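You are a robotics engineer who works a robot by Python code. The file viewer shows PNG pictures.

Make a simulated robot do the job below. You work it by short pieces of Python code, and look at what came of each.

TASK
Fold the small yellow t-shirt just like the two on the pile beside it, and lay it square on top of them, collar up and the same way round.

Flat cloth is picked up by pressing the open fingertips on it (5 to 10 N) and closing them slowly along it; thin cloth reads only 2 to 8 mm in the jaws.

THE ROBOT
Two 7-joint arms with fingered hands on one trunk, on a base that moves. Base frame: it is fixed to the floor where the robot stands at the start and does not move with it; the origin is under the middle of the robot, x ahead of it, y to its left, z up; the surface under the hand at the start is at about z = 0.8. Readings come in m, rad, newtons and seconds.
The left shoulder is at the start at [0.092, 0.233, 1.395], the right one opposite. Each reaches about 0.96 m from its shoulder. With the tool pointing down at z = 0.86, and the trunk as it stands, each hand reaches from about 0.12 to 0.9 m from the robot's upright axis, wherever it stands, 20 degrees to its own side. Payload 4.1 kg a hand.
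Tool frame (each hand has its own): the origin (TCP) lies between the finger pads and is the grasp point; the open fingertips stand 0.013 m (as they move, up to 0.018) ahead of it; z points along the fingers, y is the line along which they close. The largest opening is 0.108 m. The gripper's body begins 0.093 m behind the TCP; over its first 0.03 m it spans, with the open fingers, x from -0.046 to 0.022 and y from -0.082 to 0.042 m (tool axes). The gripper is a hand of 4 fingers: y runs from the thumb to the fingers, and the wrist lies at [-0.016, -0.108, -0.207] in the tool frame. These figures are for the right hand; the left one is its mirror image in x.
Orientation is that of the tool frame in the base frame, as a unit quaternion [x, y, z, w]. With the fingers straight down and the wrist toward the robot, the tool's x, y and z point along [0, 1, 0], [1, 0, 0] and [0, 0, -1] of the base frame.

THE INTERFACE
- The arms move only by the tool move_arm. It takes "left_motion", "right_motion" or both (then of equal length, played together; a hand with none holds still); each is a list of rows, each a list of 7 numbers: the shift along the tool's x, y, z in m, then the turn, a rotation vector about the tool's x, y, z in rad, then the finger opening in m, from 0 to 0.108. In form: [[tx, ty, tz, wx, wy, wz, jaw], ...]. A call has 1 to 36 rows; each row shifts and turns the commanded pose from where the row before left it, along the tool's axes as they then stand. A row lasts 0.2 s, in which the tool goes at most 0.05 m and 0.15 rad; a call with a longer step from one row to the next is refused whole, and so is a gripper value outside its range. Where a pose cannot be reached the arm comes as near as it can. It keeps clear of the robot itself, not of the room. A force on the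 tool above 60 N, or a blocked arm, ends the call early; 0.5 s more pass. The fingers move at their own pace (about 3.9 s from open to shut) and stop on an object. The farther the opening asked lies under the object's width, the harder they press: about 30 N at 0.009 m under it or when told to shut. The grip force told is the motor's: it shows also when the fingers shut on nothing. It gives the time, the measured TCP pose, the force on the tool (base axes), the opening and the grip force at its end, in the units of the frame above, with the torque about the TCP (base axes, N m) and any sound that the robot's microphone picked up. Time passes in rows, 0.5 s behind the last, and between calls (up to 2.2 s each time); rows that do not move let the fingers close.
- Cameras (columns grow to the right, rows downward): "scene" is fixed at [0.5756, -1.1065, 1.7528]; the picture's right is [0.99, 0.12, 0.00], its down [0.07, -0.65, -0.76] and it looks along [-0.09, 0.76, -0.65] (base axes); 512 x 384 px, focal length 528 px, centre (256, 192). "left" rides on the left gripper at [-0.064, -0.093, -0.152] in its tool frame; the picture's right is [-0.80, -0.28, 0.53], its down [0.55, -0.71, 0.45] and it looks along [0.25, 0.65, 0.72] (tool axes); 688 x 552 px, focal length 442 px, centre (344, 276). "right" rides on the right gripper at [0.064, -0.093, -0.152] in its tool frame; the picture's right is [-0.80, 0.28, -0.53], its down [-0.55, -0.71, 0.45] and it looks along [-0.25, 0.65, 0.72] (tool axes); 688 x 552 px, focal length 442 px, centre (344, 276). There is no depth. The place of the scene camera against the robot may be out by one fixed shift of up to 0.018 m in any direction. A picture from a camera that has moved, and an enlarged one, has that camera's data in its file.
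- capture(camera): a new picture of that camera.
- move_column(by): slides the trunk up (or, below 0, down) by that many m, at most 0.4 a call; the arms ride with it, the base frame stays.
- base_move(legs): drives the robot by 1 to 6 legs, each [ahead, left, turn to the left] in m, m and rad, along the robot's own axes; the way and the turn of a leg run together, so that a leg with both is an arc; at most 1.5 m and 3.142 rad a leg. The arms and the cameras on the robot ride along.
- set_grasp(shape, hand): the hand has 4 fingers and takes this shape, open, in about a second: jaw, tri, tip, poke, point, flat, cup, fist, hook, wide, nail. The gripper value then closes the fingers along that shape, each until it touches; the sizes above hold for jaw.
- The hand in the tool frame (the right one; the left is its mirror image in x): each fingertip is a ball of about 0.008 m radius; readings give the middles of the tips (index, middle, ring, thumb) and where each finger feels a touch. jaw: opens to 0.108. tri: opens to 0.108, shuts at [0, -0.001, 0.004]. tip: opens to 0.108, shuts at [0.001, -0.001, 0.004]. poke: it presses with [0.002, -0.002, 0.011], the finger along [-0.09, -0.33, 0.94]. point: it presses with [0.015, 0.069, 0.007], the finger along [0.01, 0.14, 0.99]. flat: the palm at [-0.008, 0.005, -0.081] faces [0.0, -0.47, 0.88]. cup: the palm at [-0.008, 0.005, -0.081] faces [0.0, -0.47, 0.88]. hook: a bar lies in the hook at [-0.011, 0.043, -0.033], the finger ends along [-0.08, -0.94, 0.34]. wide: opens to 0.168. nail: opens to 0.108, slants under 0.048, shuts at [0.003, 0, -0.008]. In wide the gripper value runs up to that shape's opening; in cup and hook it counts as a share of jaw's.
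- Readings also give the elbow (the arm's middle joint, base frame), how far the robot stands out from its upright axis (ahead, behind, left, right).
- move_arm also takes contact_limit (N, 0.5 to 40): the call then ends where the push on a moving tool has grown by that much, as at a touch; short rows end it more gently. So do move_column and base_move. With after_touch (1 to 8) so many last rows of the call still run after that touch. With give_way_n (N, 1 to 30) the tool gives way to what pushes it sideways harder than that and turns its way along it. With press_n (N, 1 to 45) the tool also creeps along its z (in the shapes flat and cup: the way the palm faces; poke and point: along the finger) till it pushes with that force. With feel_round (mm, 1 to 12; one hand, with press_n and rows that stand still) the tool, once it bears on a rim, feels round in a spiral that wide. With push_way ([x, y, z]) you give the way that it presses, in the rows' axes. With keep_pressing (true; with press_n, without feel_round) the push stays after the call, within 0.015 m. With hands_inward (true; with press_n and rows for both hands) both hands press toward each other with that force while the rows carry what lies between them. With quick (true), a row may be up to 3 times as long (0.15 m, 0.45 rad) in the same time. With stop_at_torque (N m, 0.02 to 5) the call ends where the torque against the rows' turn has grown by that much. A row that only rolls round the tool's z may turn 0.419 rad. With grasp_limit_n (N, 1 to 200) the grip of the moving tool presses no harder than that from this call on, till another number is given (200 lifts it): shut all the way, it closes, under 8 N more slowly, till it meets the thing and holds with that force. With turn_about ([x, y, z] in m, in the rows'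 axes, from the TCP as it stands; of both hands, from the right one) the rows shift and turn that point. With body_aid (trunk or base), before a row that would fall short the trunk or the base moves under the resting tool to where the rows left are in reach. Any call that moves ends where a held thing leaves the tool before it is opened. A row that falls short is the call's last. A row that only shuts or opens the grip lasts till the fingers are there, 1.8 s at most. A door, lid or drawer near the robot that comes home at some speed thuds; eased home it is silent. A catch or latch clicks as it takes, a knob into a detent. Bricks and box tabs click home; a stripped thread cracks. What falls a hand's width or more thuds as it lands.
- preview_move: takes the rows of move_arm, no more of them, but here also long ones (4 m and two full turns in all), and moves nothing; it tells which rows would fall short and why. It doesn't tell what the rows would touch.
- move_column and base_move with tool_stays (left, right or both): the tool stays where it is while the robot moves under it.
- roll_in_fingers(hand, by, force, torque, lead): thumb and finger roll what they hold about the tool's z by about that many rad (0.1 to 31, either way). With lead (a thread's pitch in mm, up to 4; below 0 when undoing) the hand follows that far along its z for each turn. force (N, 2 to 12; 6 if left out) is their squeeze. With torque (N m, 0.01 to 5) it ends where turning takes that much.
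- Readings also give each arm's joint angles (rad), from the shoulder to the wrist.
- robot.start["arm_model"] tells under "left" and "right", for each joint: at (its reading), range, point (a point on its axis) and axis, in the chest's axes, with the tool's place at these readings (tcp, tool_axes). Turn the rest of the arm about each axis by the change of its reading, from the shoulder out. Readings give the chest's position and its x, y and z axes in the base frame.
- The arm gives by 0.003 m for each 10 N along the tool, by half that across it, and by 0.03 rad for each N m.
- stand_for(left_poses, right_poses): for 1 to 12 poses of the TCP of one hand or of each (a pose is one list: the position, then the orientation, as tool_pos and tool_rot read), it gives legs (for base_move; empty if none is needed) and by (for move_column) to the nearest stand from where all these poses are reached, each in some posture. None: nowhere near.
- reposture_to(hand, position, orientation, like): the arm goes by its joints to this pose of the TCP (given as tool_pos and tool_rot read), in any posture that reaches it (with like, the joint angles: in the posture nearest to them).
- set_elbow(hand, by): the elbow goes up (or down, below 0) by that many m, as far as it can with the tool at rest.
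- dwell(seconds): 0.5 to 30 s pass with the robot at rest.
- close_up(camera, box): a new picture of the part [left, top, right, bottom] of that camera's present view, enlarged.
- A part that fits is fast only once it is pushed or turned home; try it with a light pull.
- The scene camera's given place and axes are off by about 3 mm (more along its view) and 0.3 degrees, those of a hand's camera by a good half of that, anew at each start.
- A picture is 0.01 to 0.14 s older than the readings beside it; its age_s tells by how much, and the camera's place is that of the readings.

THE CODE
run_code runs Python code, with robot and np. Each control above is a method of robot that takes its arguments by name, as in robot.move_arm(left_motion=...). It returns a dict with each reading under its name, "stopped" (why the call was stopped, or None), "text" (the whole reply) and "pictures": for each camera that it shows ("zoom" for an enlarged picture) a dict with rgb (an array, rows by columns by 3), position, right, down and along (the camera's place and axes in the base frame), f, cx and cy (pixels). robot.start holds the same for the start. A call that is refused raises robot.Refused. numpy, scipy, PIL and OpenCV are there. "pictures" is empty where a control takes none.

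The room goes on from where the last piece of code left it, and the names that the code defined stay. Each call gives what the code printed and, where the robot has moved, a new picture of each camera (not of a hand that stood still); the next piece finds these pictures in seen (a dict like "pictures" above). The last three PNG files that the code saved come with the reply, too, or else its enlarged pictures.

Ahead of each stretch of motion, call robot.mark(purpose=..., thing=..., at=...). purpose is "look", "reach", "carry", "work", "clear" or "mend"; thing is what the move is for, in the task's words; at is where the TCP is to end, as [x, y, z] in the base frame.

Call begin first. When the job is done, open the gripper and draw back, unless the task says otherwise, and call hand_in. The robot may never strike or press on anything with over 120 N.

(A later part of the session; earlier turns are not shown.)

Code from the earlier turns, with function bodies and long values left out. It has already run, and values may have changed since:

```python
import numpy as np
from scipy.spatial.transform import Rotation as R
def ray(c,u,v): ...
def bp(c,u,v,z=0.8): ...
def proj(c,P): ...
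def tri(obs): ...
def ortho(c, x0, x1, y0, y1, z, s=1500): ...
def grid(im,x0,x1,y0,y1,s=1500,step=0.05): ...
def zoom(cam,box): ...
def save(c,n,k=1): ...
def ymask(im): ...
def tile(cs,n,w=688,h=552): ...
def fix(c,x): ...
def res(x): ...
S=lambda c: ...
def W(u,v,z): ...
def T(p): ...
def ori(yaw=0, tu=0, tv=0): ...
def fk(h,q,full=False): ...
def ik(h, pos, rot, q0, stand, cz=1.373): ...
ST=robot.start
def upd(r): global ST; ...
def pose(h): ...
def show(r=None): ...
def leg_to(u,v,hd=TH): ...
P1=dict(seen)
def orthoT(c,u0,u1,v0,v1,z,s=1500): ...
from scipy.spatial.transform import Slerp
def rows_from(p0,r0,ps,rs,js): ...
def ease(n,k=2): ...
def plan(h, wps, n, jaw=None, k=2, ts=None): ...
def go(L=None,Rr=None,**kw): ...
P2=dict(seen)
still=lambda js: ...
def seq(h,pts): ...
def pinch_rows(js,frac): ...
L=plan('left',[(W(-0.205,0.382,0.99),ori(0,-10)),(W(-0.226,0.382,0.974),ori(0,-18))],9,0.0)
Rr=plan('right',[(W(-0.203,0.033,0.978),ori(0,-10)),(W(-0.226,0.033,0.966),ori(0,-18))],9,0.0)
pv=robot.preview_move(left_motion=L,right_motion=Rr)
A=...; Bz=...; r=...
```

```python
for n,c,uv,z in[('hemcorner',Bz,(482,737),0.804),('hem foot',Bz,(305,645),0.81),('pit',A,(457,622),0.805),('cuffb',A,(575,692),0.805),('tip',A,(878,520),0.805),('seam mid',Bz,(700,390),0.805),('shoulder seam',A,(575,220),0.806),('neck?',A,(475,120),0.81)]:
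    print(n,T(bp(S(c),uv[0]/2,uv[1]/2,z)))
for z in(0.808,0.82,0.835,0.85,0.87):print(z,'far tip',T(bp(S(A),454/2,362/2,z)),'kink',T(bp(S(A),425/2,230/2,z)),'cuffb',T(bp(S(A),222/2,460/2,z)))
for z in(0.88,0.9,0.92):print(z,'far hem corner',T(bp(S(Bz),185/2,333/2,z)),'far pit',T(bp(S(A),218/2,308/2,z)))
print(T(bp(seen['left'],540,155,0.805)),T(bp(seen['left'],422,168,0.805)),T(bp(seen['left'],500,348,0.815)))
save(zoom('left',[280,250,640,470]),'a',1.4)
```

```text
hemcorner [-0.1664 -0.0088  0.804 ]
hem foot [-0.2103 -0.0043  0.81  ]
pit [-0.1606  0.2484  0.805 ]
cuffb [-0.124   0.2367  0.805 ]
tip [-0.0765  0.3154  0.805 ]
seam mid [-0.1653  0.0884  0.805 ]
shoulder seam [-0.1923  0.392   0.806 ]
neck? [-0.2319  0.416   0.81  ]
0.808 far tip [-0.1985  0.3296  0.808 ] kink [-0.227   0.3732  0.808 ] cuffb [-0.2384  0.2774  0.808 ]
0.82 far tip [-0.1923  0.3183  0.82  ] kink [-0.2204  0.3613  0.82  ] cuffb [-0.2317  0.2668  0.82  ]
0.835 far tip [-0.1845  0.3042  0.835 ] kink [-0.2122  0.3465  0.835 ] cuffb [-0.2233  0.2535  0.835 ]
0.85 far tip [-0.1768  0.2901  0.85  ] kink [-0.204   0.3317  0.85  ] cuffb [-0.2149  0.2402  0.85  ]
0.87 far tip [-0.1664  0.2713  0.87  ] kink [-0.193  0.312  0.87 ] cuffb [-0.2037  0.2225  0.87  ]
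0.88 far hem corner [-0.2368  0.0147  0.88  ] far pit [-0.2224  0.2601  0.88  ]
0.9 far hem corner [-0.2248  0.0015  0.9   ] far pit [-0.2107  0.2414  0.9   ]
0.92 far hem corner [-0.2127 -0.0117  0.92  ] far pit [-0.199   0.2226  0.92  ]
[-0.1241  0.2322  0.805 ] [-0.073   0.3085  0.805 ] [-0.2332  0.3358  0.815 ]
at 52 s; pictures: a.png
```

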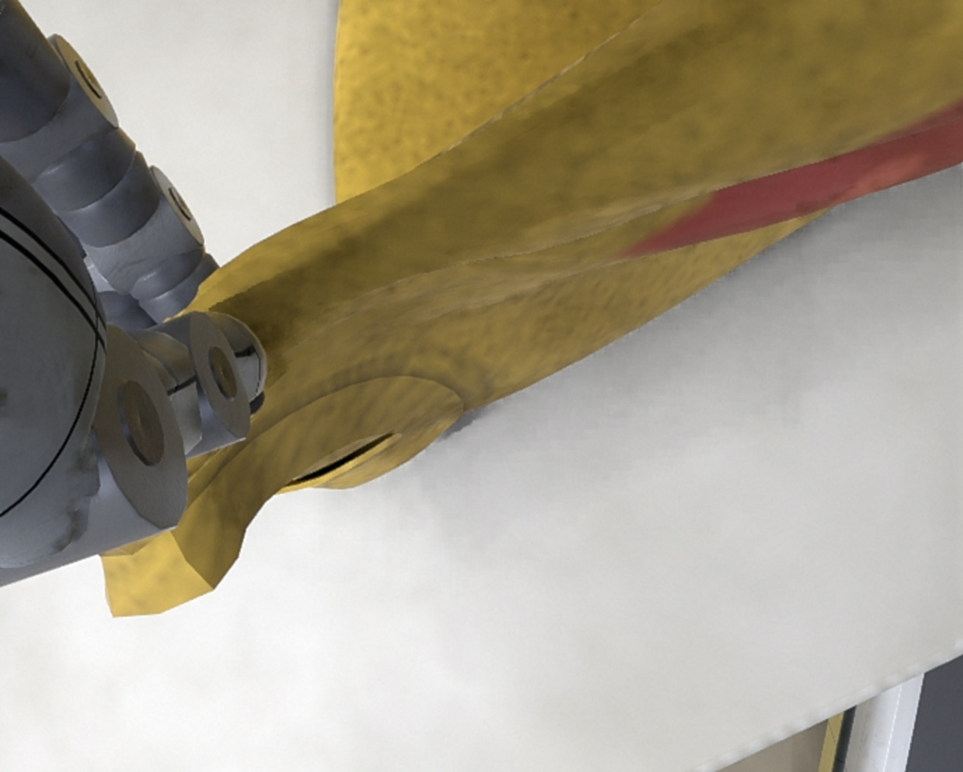

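```python
path=[(-0.222,0.955,-18),(-0.19,0.918,-22),(-0.152,0.872,-27),(-0.115,0.845,-28),(-0.086,0.829,-28)]
vs=[0.003,0.002,0.001,0,0]
L=plan('left',[(W(u,0.378+dv,z+0.002),ori(0,t)) for (u,z,t),dv in zip(path,vs)],20,0.0)
Rr=plan('right',[(W(u-0.002,0.029+dv,z-(0.005 if z>0.9 else 0)),ori(0,t)) for (u,z,t),dv in zip(path,vs)],20,0.0)
pv=robot.preview_move(left_motion=L,right_motion=Rr);print(pv['text'])
if pv['text'].startswith('every row'):
    robot.mark(purpose='work',thing='small yellow t-shirt',at=W(-0.088,0.029,0.829).tolist())
    r=go(L,Rr)
    ZY=zoom('scene',[70,170,330,365]);save(ZY,'b',2);save(orthoT(S(ZY),-0.32,0.1,-0.12,0.5,0.815),'c')
```

```text
every row is in reach
left fingertips at the last pose, as now bent (base frame): [[0.425, -0.095, 0.82], [0.423, -0.082, 0.824], [0.427, -0.066, 0.828], [0.415, -0.094, 0.833]]
right fingertips at the last pose, as now bent (base frame): [[0.346, -0.428, 0.818], [0.34, -0.443, 0.822], [0.335, -0.458, 0.826], [0.336, -0.428, 0.829]]
stopped None clock 56.5 base [-0.179, -0.169, -0.221] chest [-0.1705, -0.1725, 1.3731]
left uvz [-0.0861  0.3773  0.8321] z [-0.46 -0.   -0.89] y [ 0.89  0.   -0.46] F [-2.4 -0.2  0. ] w 0.0081 gf 30.2 q [0.321, 0.225, -0.367, 1.571, 0.258, -1.625, 0.456]
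right uvz [-0.0878  0.0295  0.8292] z [-0.47  0.   -0.88] y [ 0.88  0.   -0.47] F [ 0.  -1.5 -0.4] w 0.0047 gf 29.8 q [0.489, 0.422, -0.817, 1.595, 0.522, -1.503, 0.881]
at 57 s; pictures: scene, right, left, b.png, c.png
```

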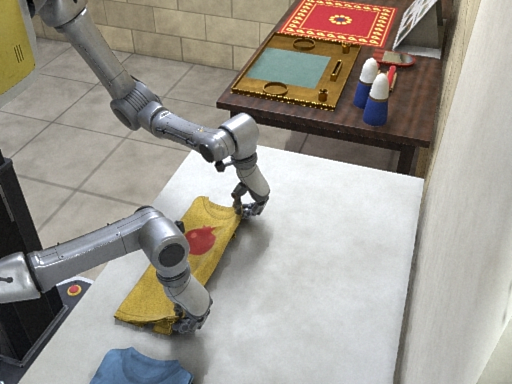

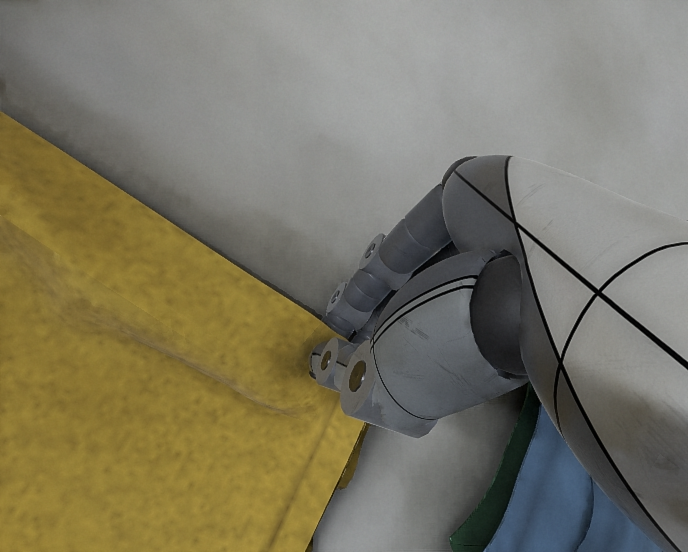

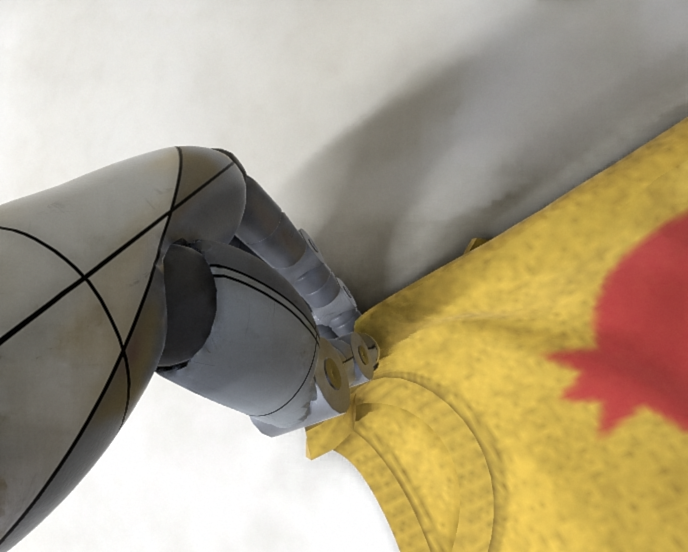

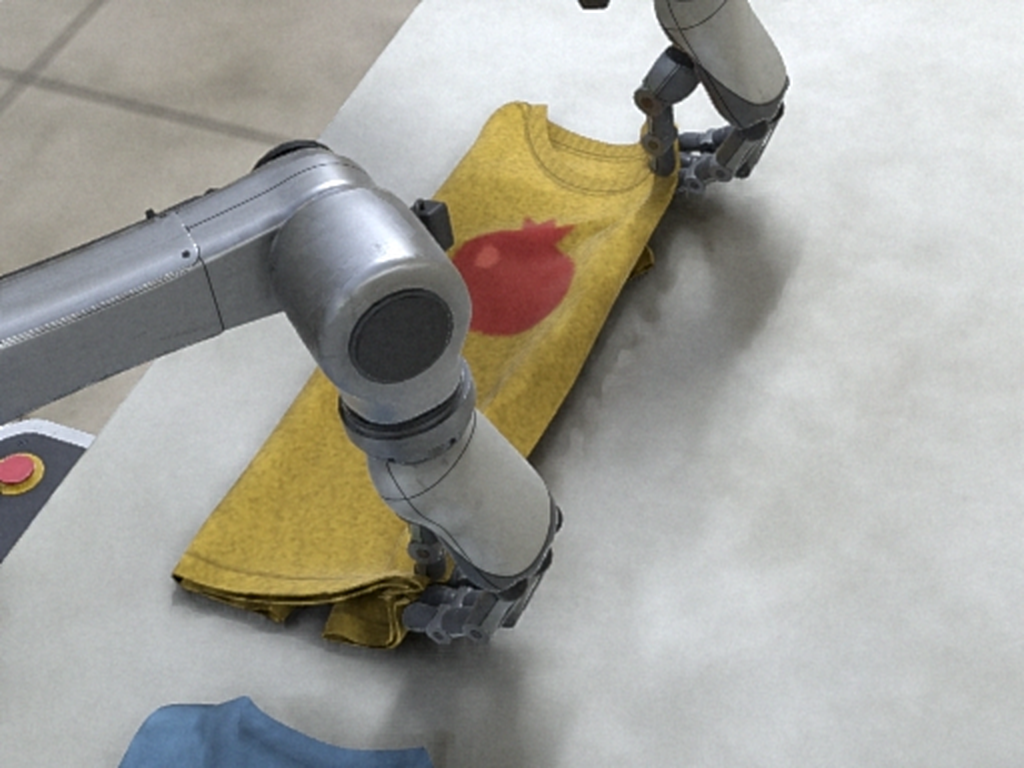

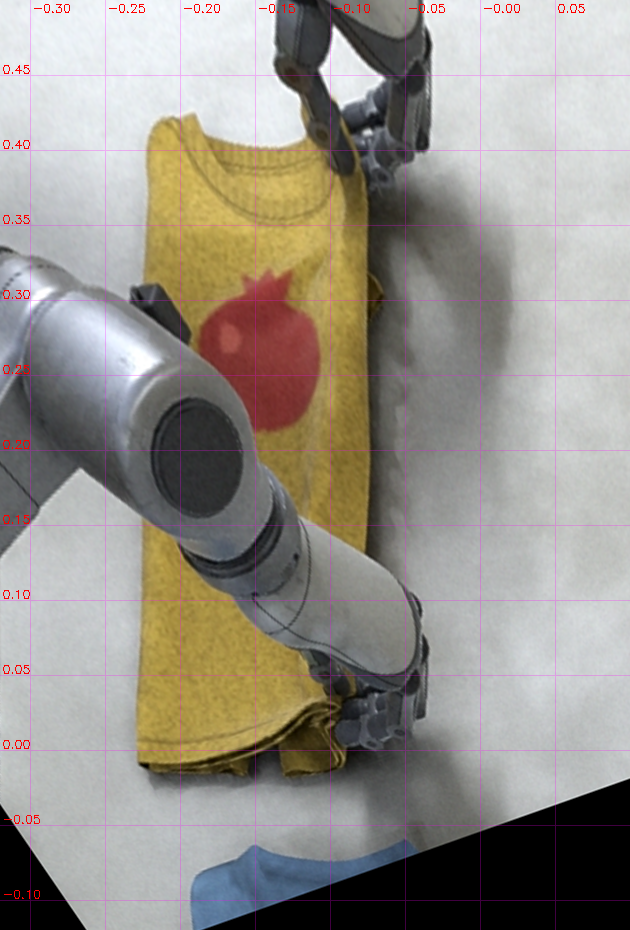

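```python
rel=[(-0.083,0.828,-28,0.0),(-0.079,0.826,-28,0.0),(-0.079,0.826,-28,0.024),(-0.079,0.826,-28,0.024),
     (-0.074,0.829,-28,0.03),(-0.065,0.834,-28,0.036),(-0.055,0.843,-26,0.042),(-0.049,0.858,-22,0.048)]
ptsL=[(W(u,0.378,z+0.003),ori(0,t),j) for u,z,t,j in rel];ptsR=[(W(u-0.002,0.029,z),ori(0,t),j) for u,z,t,j in rel]
for (ul,vl,ur,vr,z,t,y) in[(-0.052,0.377,-0.05,0.03,0.878,-18,5),(-0.062,0.372,-0.051,0.035,0.896,-14,12),(-0.077,0.363,-0.054,0.043,0.91,-10,19),(-0.094,0.352,-0.058,0.054,0.919,-7,26),(-0.11,0.341,-0.062,0.066,0.924,-4,33),(-0.123,0.331,-0.066,0.077,0.926,-2,40),(-0.13,0.325,-0.068,0.083,0.926,0,45)]:
    ptsL.append((W(ul,vl,z),ori(-y,t),0.054));ptsR.append((W(ur,vr,z),ori(y,t),0.054))
L=seq('left',ptsL);Rr=seq('right',ptsR)
pv=robot.preview_move(left_motion=L,right_motion=Rr);print(pv['text'])
if pv['text'].startswith('every row'):
    robot.mark(purpose='clear',thing='small yellow t-shirt',at=W(-0.068,0.083,0.926).tolist())
    r=go(L,Rr)
    ZY=zoom('scene',[70,170,330,365]);save(ZY,'b',2)
    save(np.hstack([orthoT(c,-0.30,0.02,-0.12,0.5,0.812) for c in(S(ZY),seen['left'],seen['right'])]),'c')
```

```text
every row is in reach
left fingertips at the last pose, as now bent (base frame): [[0.367, -0.147, 0.921], [0.374, -0.135, 0.923], [0.387, -0.124, 0.926], [0.358, -0.134, 0.928]]
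right fingertips at the last pose, as now bent (base frame): [[0.376, -0.371, 0.921], [0.381, -0.387, 0.923], [0.386, -0.402, 0.926], [0.365, -0.38, 0.926]]
stopped None clock 62.3 base [-0.179, -0.1691, -0.221] chest [-0.1711, -0.1725, 1.3735]
left uvz [-0.1297  0.3255  0.9255] z [-0.  0. -1.] y [ 0.71 -0.7  -0.01] F [0.1 1.4 1.7] w 0.0512 gf 0.0 q [0.133, 0.419, -0.443, 2.115, 0.538, -1.365, -0.087]
right uvz [-0.0677  0.0829  0.9255] z [-0. -0. -1.] y [ 0.71  0.71 -0.  ] F [ 0.9 -1.4  0.3] w 0.052 gf 0.0 q [0.51, 0.621, -0.899, 1.929, 0.579, -1.073, 0.344]
at 62 s; pictures: scene, right, left, b.png, c.png
```

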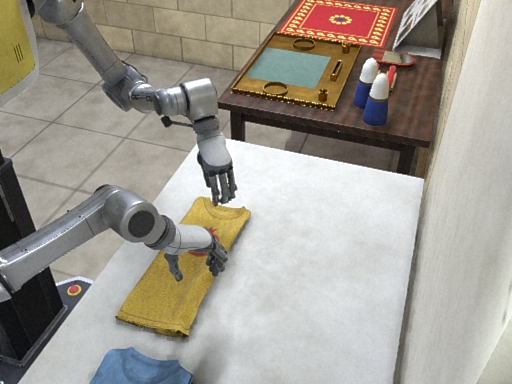

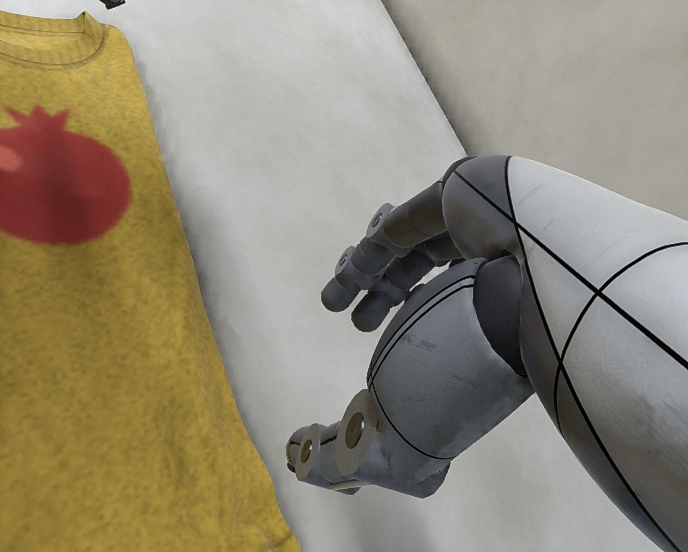

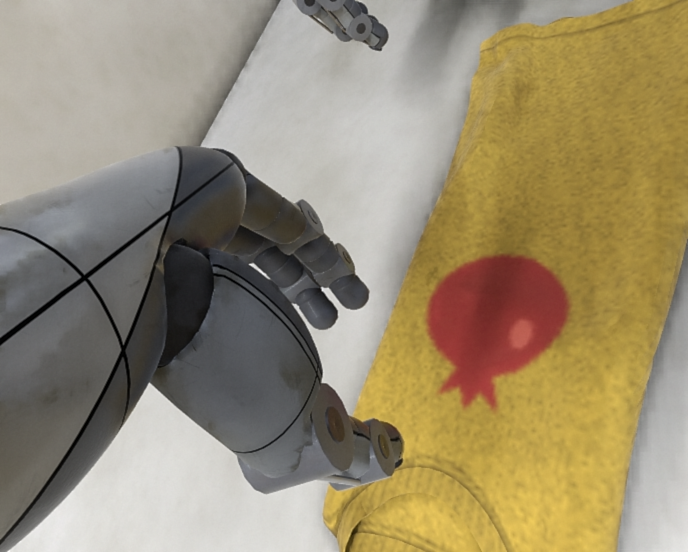

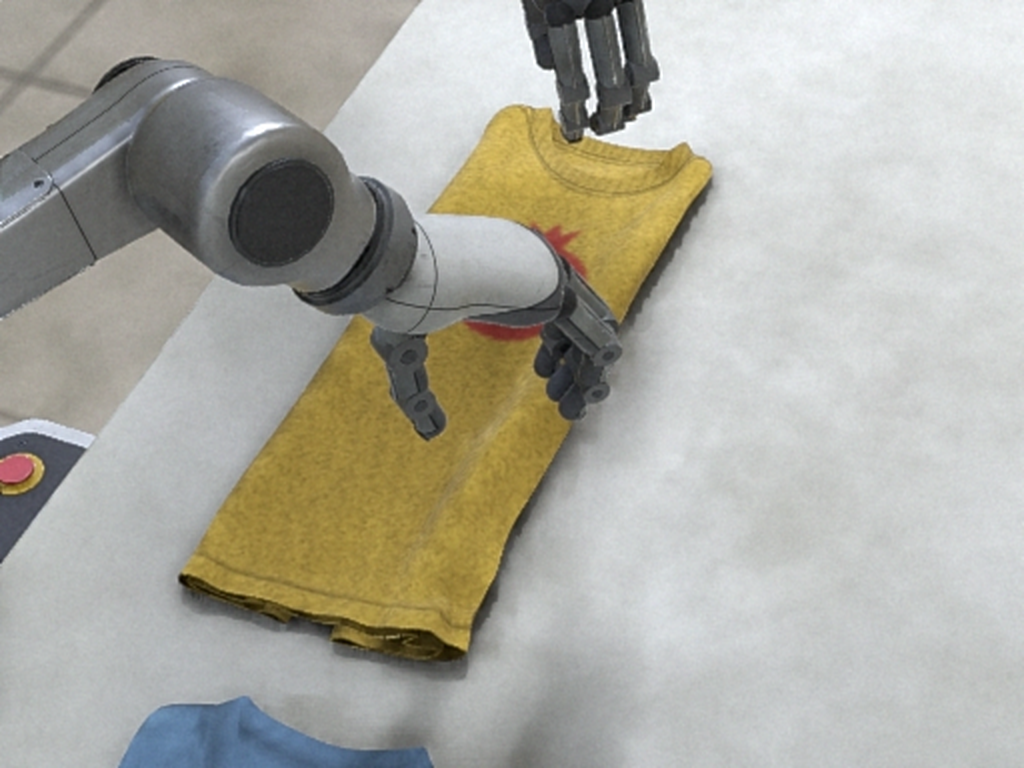

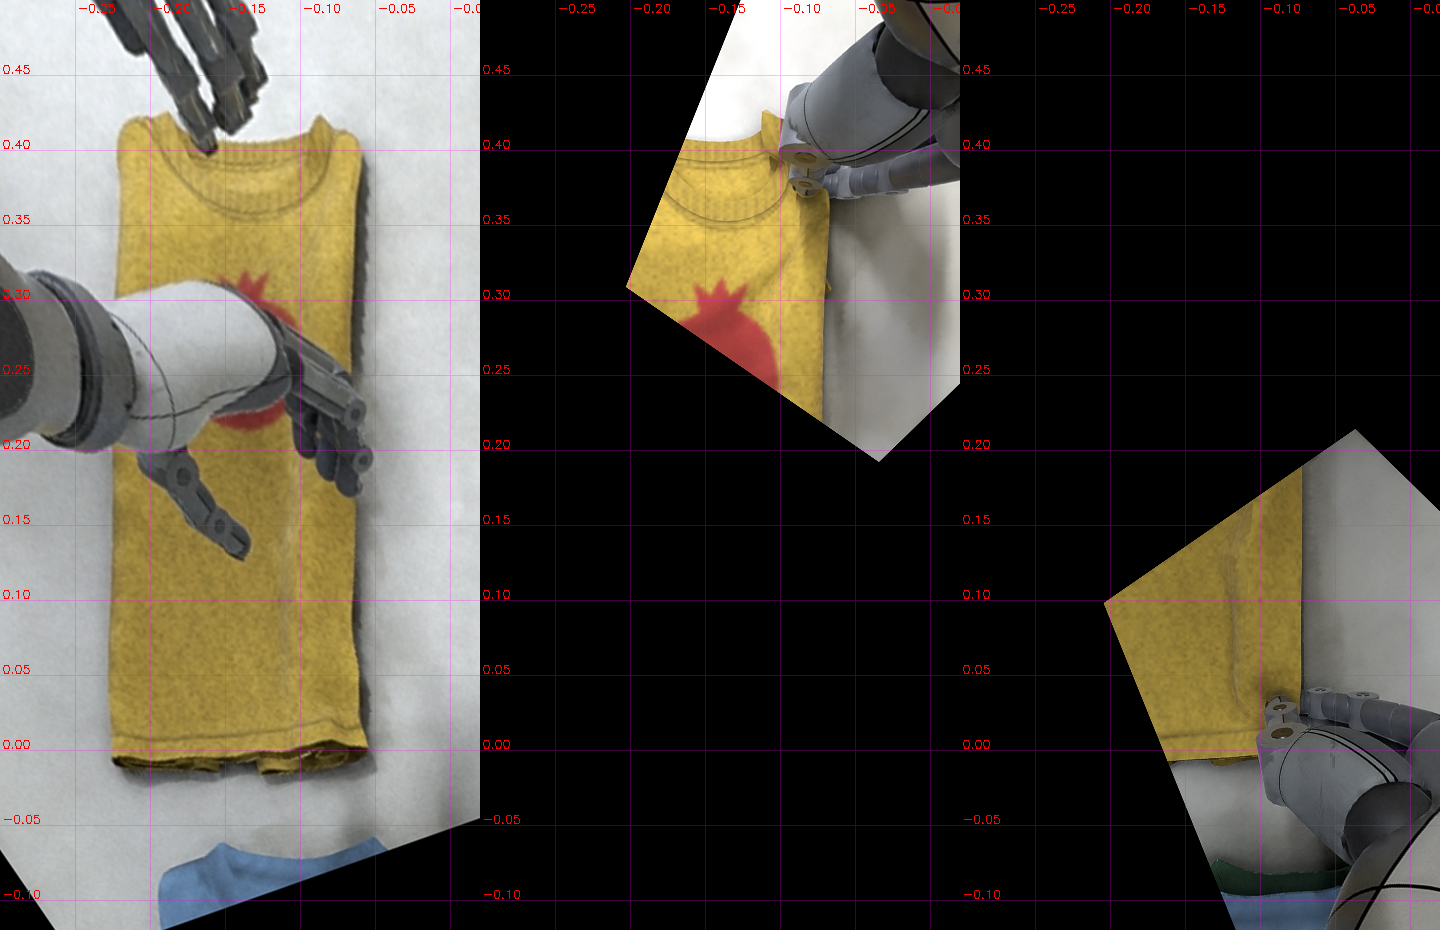

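```python
P3=dict(seen)
save(np.hstack([orthoT(c,-0.28,0.0,-0.05,0.47,0.813,1700) for c in(P3['left'],P3['right'])]),'c')
save(zoom('scene',[105,285,205,360]),'a',2)
X,e=tri([(P3['left'],521,333),(P3['right'],5,158)]);print('highlight',T(X),e)
X,e=tri([(P3['left'],464,407),(P3['right'],68,108)]);print('crown',T(X),e)
pile=np.maximum(orthoT(P2['right'],-0.22,0.04,-0.33,-0.03,0.835,2500),0);p1=orthoT(P1['right'],-0.22,0.04,-0.33,-0.03,0.835,2500)
save(np.hstack([pile,p1]),'b')
for uL,uR in[(-0.195,-0.092)]:
    L=plan('left',[(W(uL+0.01,0.23,0.87),ori(-85)),(W(uL,0.205,0.826),ori(-90))],10,0.054)
    Rr=plan('right',[(W(uR+0.003,0.185,0.87),ori(85)),(W(uR,0.205,0.826),ori(90))],10,0.054)
    def ext(h,rows,p,q,wps):
        out=list(rows)
        for (p2,q2,n) in wps:
            s=np.arange(1,n+1)/n;out+=rows_from(p,q,[p+(p2-p)*a for a in s],Slerp([0,1],R.concatenate([q,q2]))(s),[0.0]*n);p,q=p2,q2
        return out
    L2=ext('left',L,W(uL,0.205,0.826),ori(-90),[(W(uL,0.29,1.05),ori(-90),8),(W(uL+0.06,0.06,0.87),ori(-90,0,30),10)])
    R2=ext('right',Rr,W(uR,0.205,0.826),ori(90),[(W(uR,0.29,1.05),ori(90),8),(W(uR+0.06,0.06,0.87),ori(90,0,30),10)])
    print(robot.preview_move(left_motion=L2,right_motion=R2)['text'])
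```

```text
highlight [-0.1595  0.2653  0.822 ] [array([-1.7, -0.1]), array([-2. ,  0.5])]
crown [-0.1267  0.3154  0.8107] [array([-14.7,  -3.2]), array([-14.3,   3.3])]
every row is in reach
left fingertips at the last pose, as now bent (base frame): [[0.281, -0.414, 0.85], [0.299, -0.419, 0.851], [0.315, -0.425, 0.854], [0.305, -0.359, 0.886]]
right fingertips at the last pose, as now bent (base frame): [[0.395, -0.379, 0.884], [0.413, -0.383, 0.884], [0.429, -0.389, 0.887], [0.393, -0.442, 0.85]]
at 62 s; pictures: scene, c.png, a.png, b.png
```

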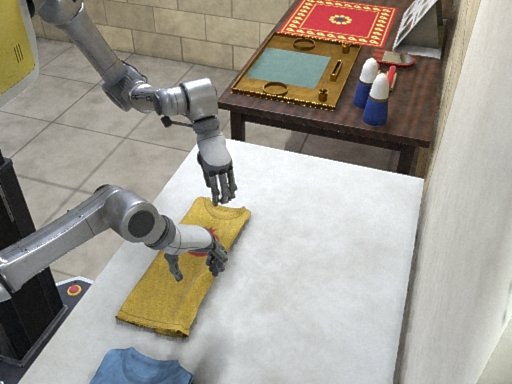

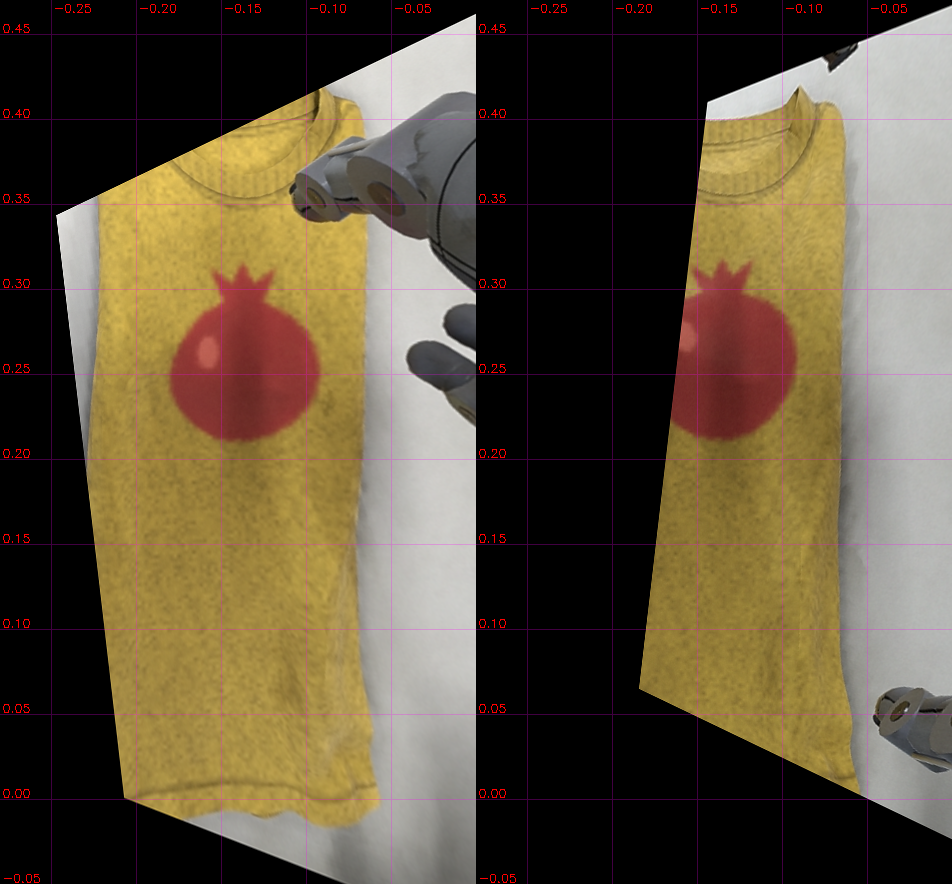

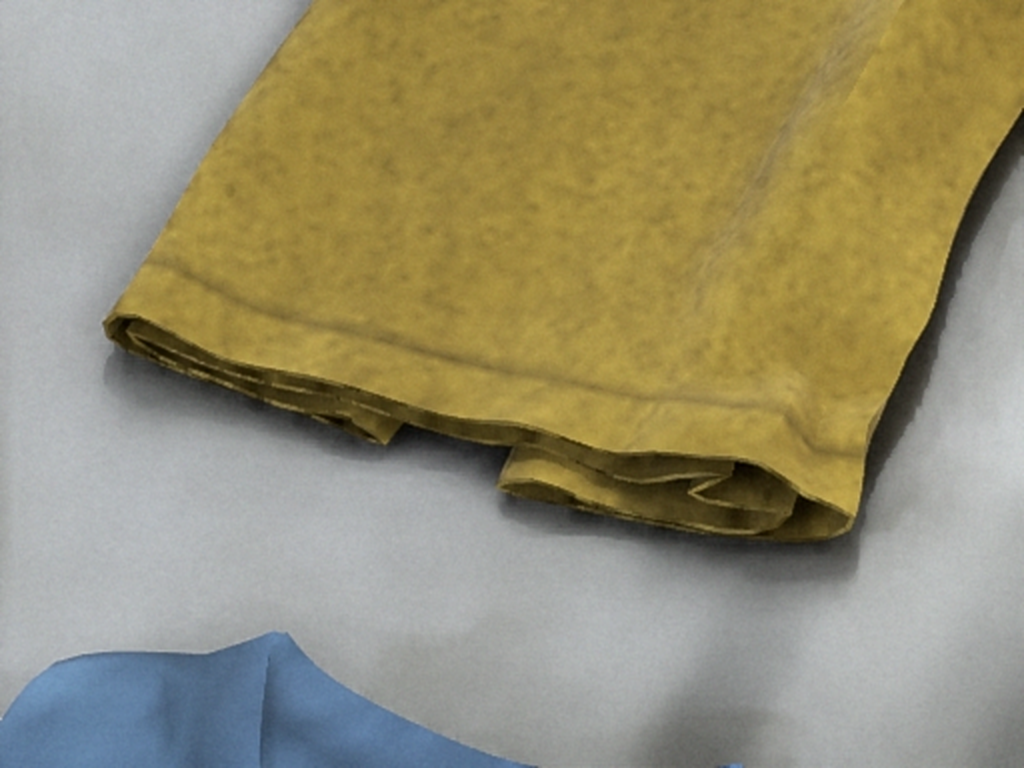

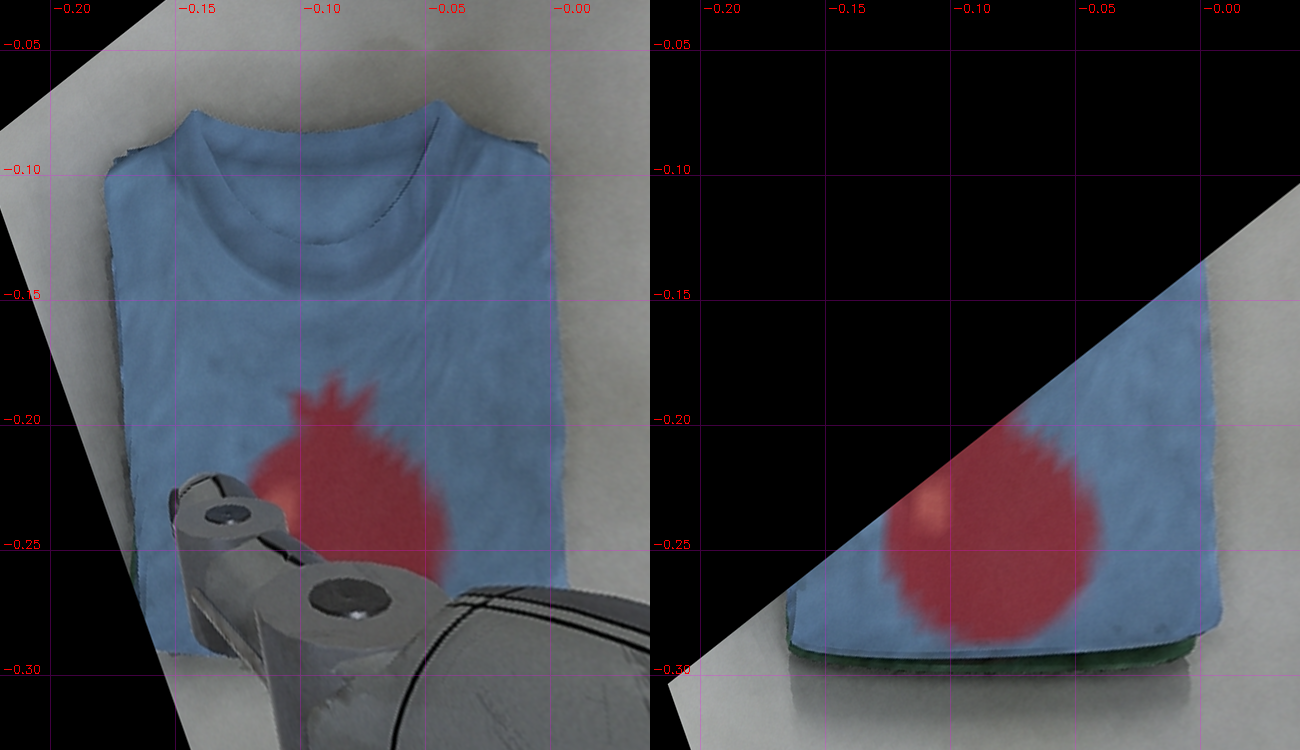

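```python
uL,uR,vm=-0.199,-0.097,0.199
L=plan('left',[(W(uL+0.008,0.225,0.868),ori(-85)),(W(uL,vm,0.823),ori(-90))],10,0.056)
Rr=plan('right',[(W(uR+0.004,0.178,0.868),ori(85)),(W(uR,vm,0.823),ori(90))],10,0.056)
pv=robot.preview_move(left_motion=L,right_motion=Rr);print(pv['text'])
if pv['text'].startswith('every row'):
    robot.mark(purpose='reach',thing='small yellow t-shirt',at=W(uR,vm,0.823).tolist())
    r=go(L,Rr)
    ok=r['stopped'] is None and np.linalg.norm(T(ST['left_tool_pos'])-[uL,vm,0.823])<0.005 and np.linalg.norm(T(ST['right_tool_pos'])-[uR,vm,0.823])<0.005
    if ok:
        js=[0.056]*8+list(np.arange(0.052,0.011,-0.004))+[0.0,0.0,0.0]
        robot.mark(purpose='work',thing='small yellow t-shirt',at=W(uR,vm,0.816).tolist())
        r=go(still(js),still(js),press_n=7)
        print(ST['right_fingertips'],ST['left_fingertips'])
    ZY=zoom('scene',[70,170,330,365]);save(ZY,'b',2)
```

```text
every row is in reach
left fingertips at the last pose, as now bent (base frame): [[0.249, -0.271, 0.819], [0.266, -0.275, 0.82], [0.283, -0.28, 0.824], [0.275, -0.207, 0.82]]
right fingertips at the last pose, as now bent (base frame): [[0.363, -0.226, 0.819], [0.381, -0.231, 0.819], [0.398, -0.234, 0.823], [0.359, -0.297, 0.82]]
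stopped None clock 64.9 base [-0.179, -0.169, -0.221] chest [-0.1708, -0.1721, 1.3736]
left uvz [-0.1997  0.199   0.8238] z [-0. -0. -1.] y [-0. -1.  0.] F [1.1 1.7 0.6] w 0.0546 gf 0.1 q [0.255, 0.391, -0.78, 1.864, 0.864, -1.227, -0.691]
right uvz [-0.0977  0.2001  0.823 ] z [-0. -0. -1.] y [ 0.  1. -0.] F [-1.2 -1.4  1.1] w 0.0554 gf 0.1 q [0.744, 0.424, -1.187, 1.511, 1.175, -0.841, -0.555]
stopped None clock 73.1 base [-0.1791, -0.169, -0.221] chest [-0.1725, -0.172, 1.3737]
left uvz [-0.1997  0.1986  0.8149] z [-0.01 -0.01 -1.  ] y [-0.   -1.    0.01] F [-1.8 -0.4  8.1] w 0.0091 gf 29.5 q [0.255, 0.387, -0.784, 1.836, 0.871, -1.204, -0.712]
right uvz [-0.0967  0.1998  0.8154] z [ 0.  0. -1.] y [0. 1. 0.] F [-0.6 -1.8  8.2] w 0.0099 gf 30.0 q [0.738, 0.414, -1.189, 1.482, 1.182, -0.829, -0.579]
[[0.0082, 0.0114, 0.0025], [-0.0096, 0.0125, 0.0032], [-0.0272, 0.01, 0.0011], [0.002, -0.0057, 0.0011]] [[-0.0047, 0.0117, 0.0038], [0.0104, 0.0112, 0.0024], [0.027, 0.0088, -0.0003], [-0.0016, -0.0044, 0.0009]]
at 73 s; pictures: scene, right, left, b.png
```

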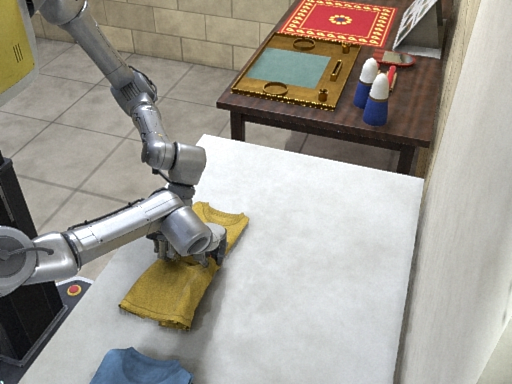

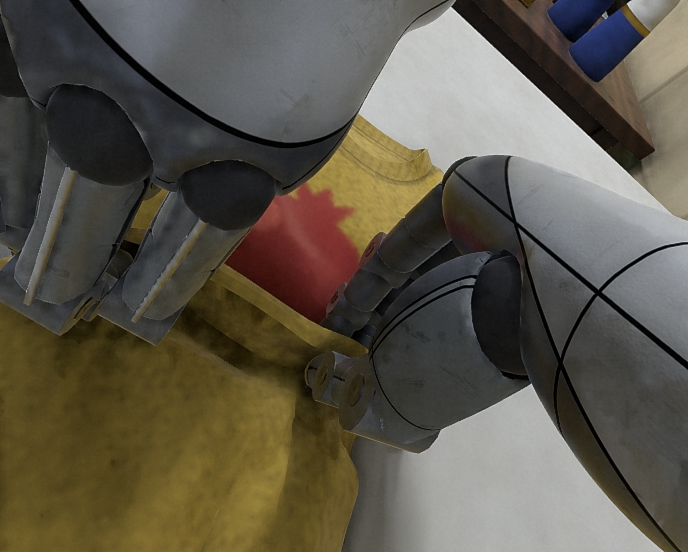

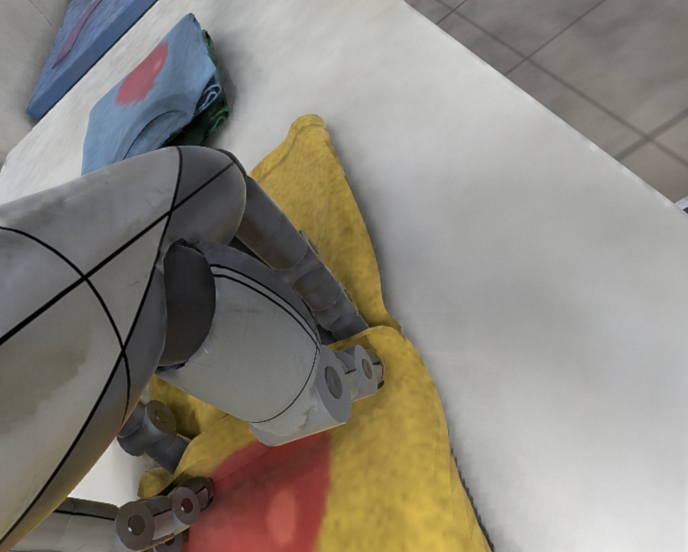

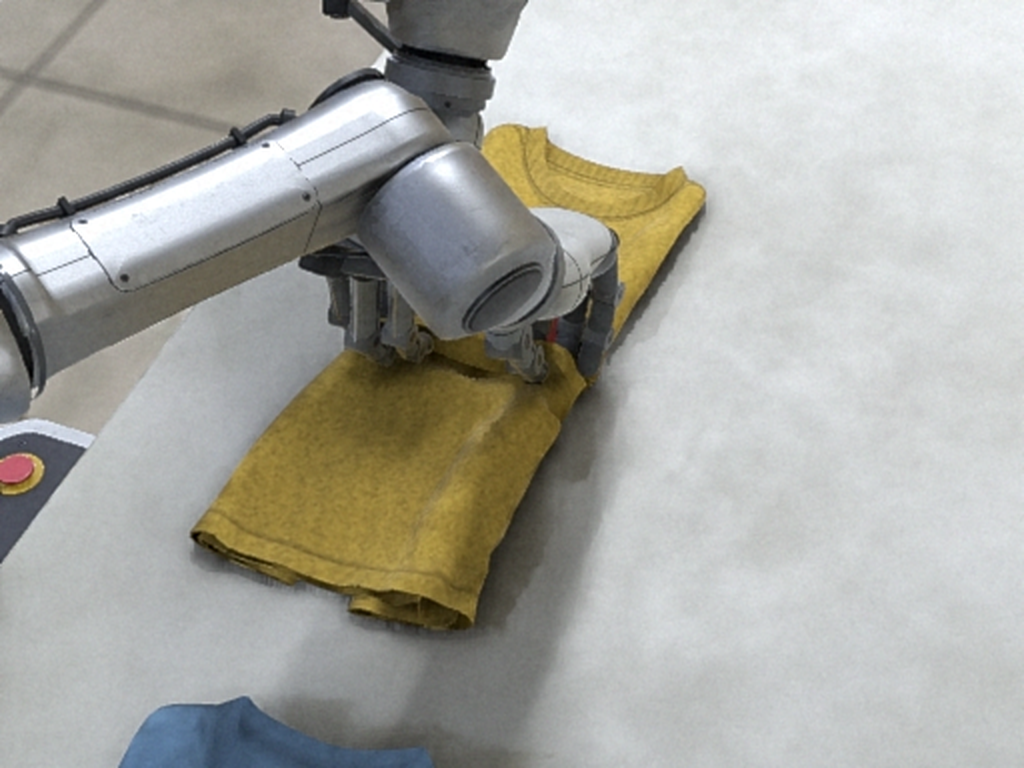

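```python
L=plan('left',[(W(uL,vm+0.006,0.84),ori(-90)),(W(uL,0.262,0.96),ori(-90)),(W(uL,0.272,1.045),ori(-90))],18,0.0,k=3)
Rr=plan('right',[(W(uR+0.001,vm+0.004,0.84),ori(90)),(W(uR+0.002,0.258,0.96),ori(90)),(W(uR+0.002,0.268,1.045),ori(90))],18,0.0,k=3)
pv=robot.preview_move(left_motion=L,right_motion=Rr);print(pv['text'])
if pv['text'].startswith('every row'):
    robot.mark(purpose='carry',thing='small yellow t-shirt',at=W(uR,0.268,1.045).tolist())
    r=go(L,Rr)
    print(ST['right_fingertips'],ST['left_fingertips'])
    ZY=zoom('scene',[90,110,310,290]);save(ZY,'b',2)
```

```text
every row is in reach
left fingertips at the last pose, as now bent (base frame): [[0.275, -0.18, 1.039], [0.287, -0.181, 1.039], [0.304, -0.183, 1.041], [0.279, -0.164, 1.041]]
right fingertips at the last pose, as now bent (base frame): [[0.381, -0.185, 1.038], [0.394, -0.189, 1.038], [0.408, -0.196, 1.041], [0.377, -0.201, 1.04]]
stopped None clock 79.5 base [-0.179, -0.169, -0.221] chest [-0.17, -0.1716, 1.3738]
left uvz [-0.1996  0.2723  1.0423] z [ 0.01  0.   -1.  ] y [-0.01 -1.   -0.  ] F [0.1 0.3 0.6] w 0.0086 gf 29.8 q [0.407, 0.628, -0.508, 2.353, 1.199, -1.562, -0.365]
right uvz [-0.0955  0.2681  1.0413] z [-0. -0. -1.] y [-0.  1. -0.] F [ 1.6 -0.3 -3.4] w 0.0036 gf 30.1 q [0.997, 0.44, -1.049, 1.826, 1.216, -1.134, -0.175]
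[[0.0058, 0.0111, 0.0039], [-0.0095, 0.0093, 0.0036], [-0.0271, 0.0039, -0.0004], [0.0017, -0.0047, 0.0023]] [[-0.0028, 0.0119, 0.0031], [0.0104, 0.011, 0.0034], [0.0274, 0.008, 0.001], [-0.0016, -0.0044, 0.0009]]
at 80 s; pictures: scene, right, left, b.png
```

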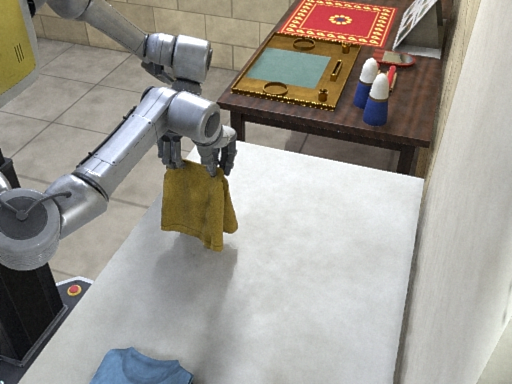

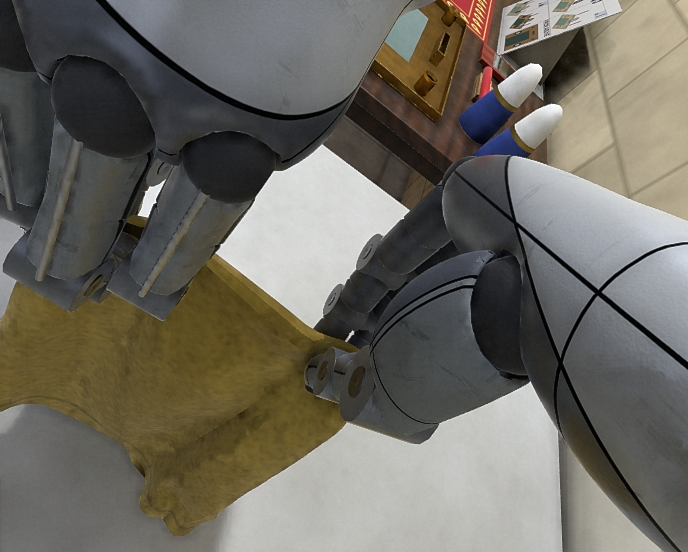

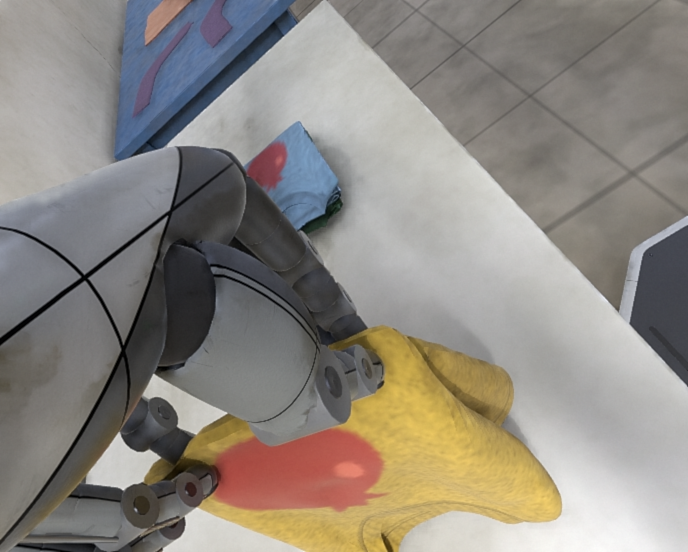

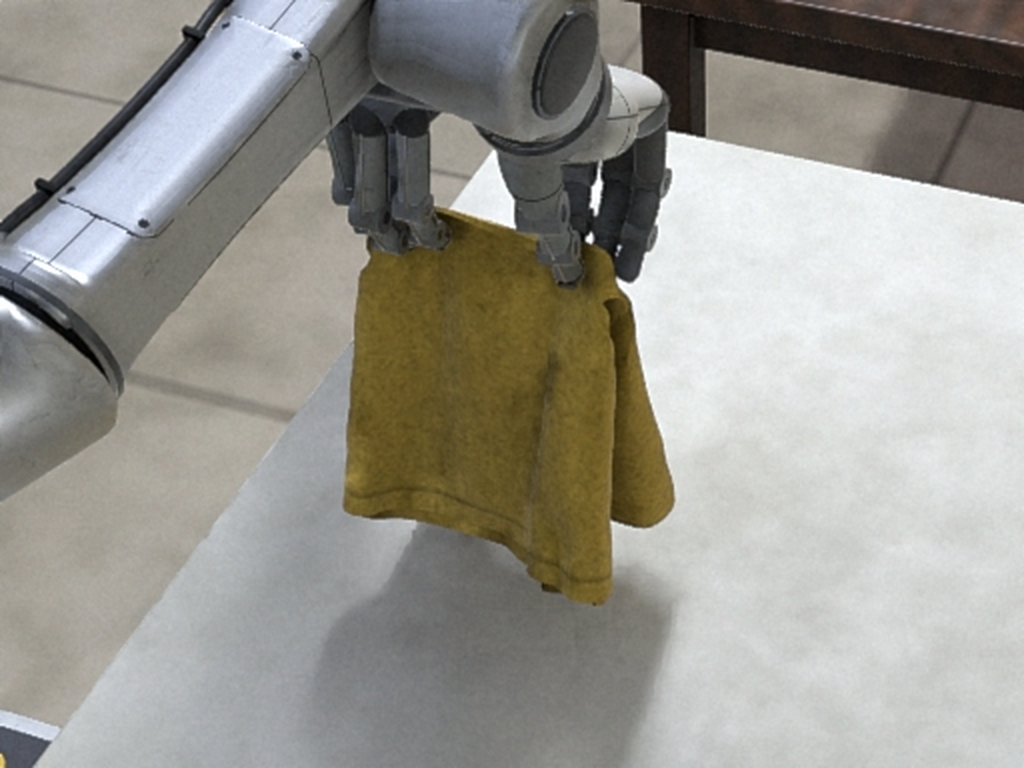

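```python
P4=dict(seen)
X,e=tri([(S(ZY),604/2,602/2),(P4['right'],183,533)]);print('far hem',T(X),e)
X,e=tri([(S(ZY),345/2,508/2),(P4['left'],512,385)]);print('near hem',T(X),e)
X,e=tri([(S(ZY),345/2,508/2),(P4['right'],0,410)]);print('near hem',T(X),e)
for z in(0.83,0.84,0.85,0.86):
    print(z,'far shoulder',T(bp(S(ZY),665/2,515/2,z)),'near shoulder',T(bp(P4['left'],556,512,z)),'mid hem',T(bp(S(ZY),470/2,530/2,z)),T(bp(P4['right'],90,425,z)))
save(zoom('right',[0,330,280,552]),'a',1.3);save(zoom('left',[330,300,620,552]),'c',1.3)
save(zoom('left',[230,100,380,250]),'b',1.3)
```

```text
far hem [-0.0731  0.2194  0.8422] [array([-4.5,  2.1]), array([ 8.4, -3.1])]
near hem [-0.2371  0.2409  0.8452] [array([ 1.2, -0.1]), array([ 1. , -1.7])]
near hem [-0.2205  0.2266  0.8645] [array([ 6.6, -0.6]), array([-16. ,   0.3])]
0.83 far shoulder [-0.0671  0.3113  0.83  ] near shoulder [-0.2149  0.3248  0.83  ] mid hem [-0.17    0.2616  0.83  ] [-0.1684  0.2516  0.83  ]
0.84 far shoulder [-0.0632  0.3018  0.84  ] near shoulder [-0.2162  0.3259  0.84  ] mid hem [-0.165   0.2527  0.84  ] [-0.1682  0.2495  0.84  ]
0.85 far shoulder [-0.0594  0.2924  0.85  ] near shoulder [-0.2176  0.327   0.85  ] mid hem [-0.16    0.2438  0.85  ] [-0.1679  0.2474  0.85  ]
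0.86 far shoulder [-0.0555  0.283   0.86  ] near shoulder [-0.219   0.3282  0.86  ] mid hem [-0.155   0.2349  0.86  ] [-0.1676  0.2453  0.86  ]
at 80 s; pictures: a.png, c.png, b.png
```

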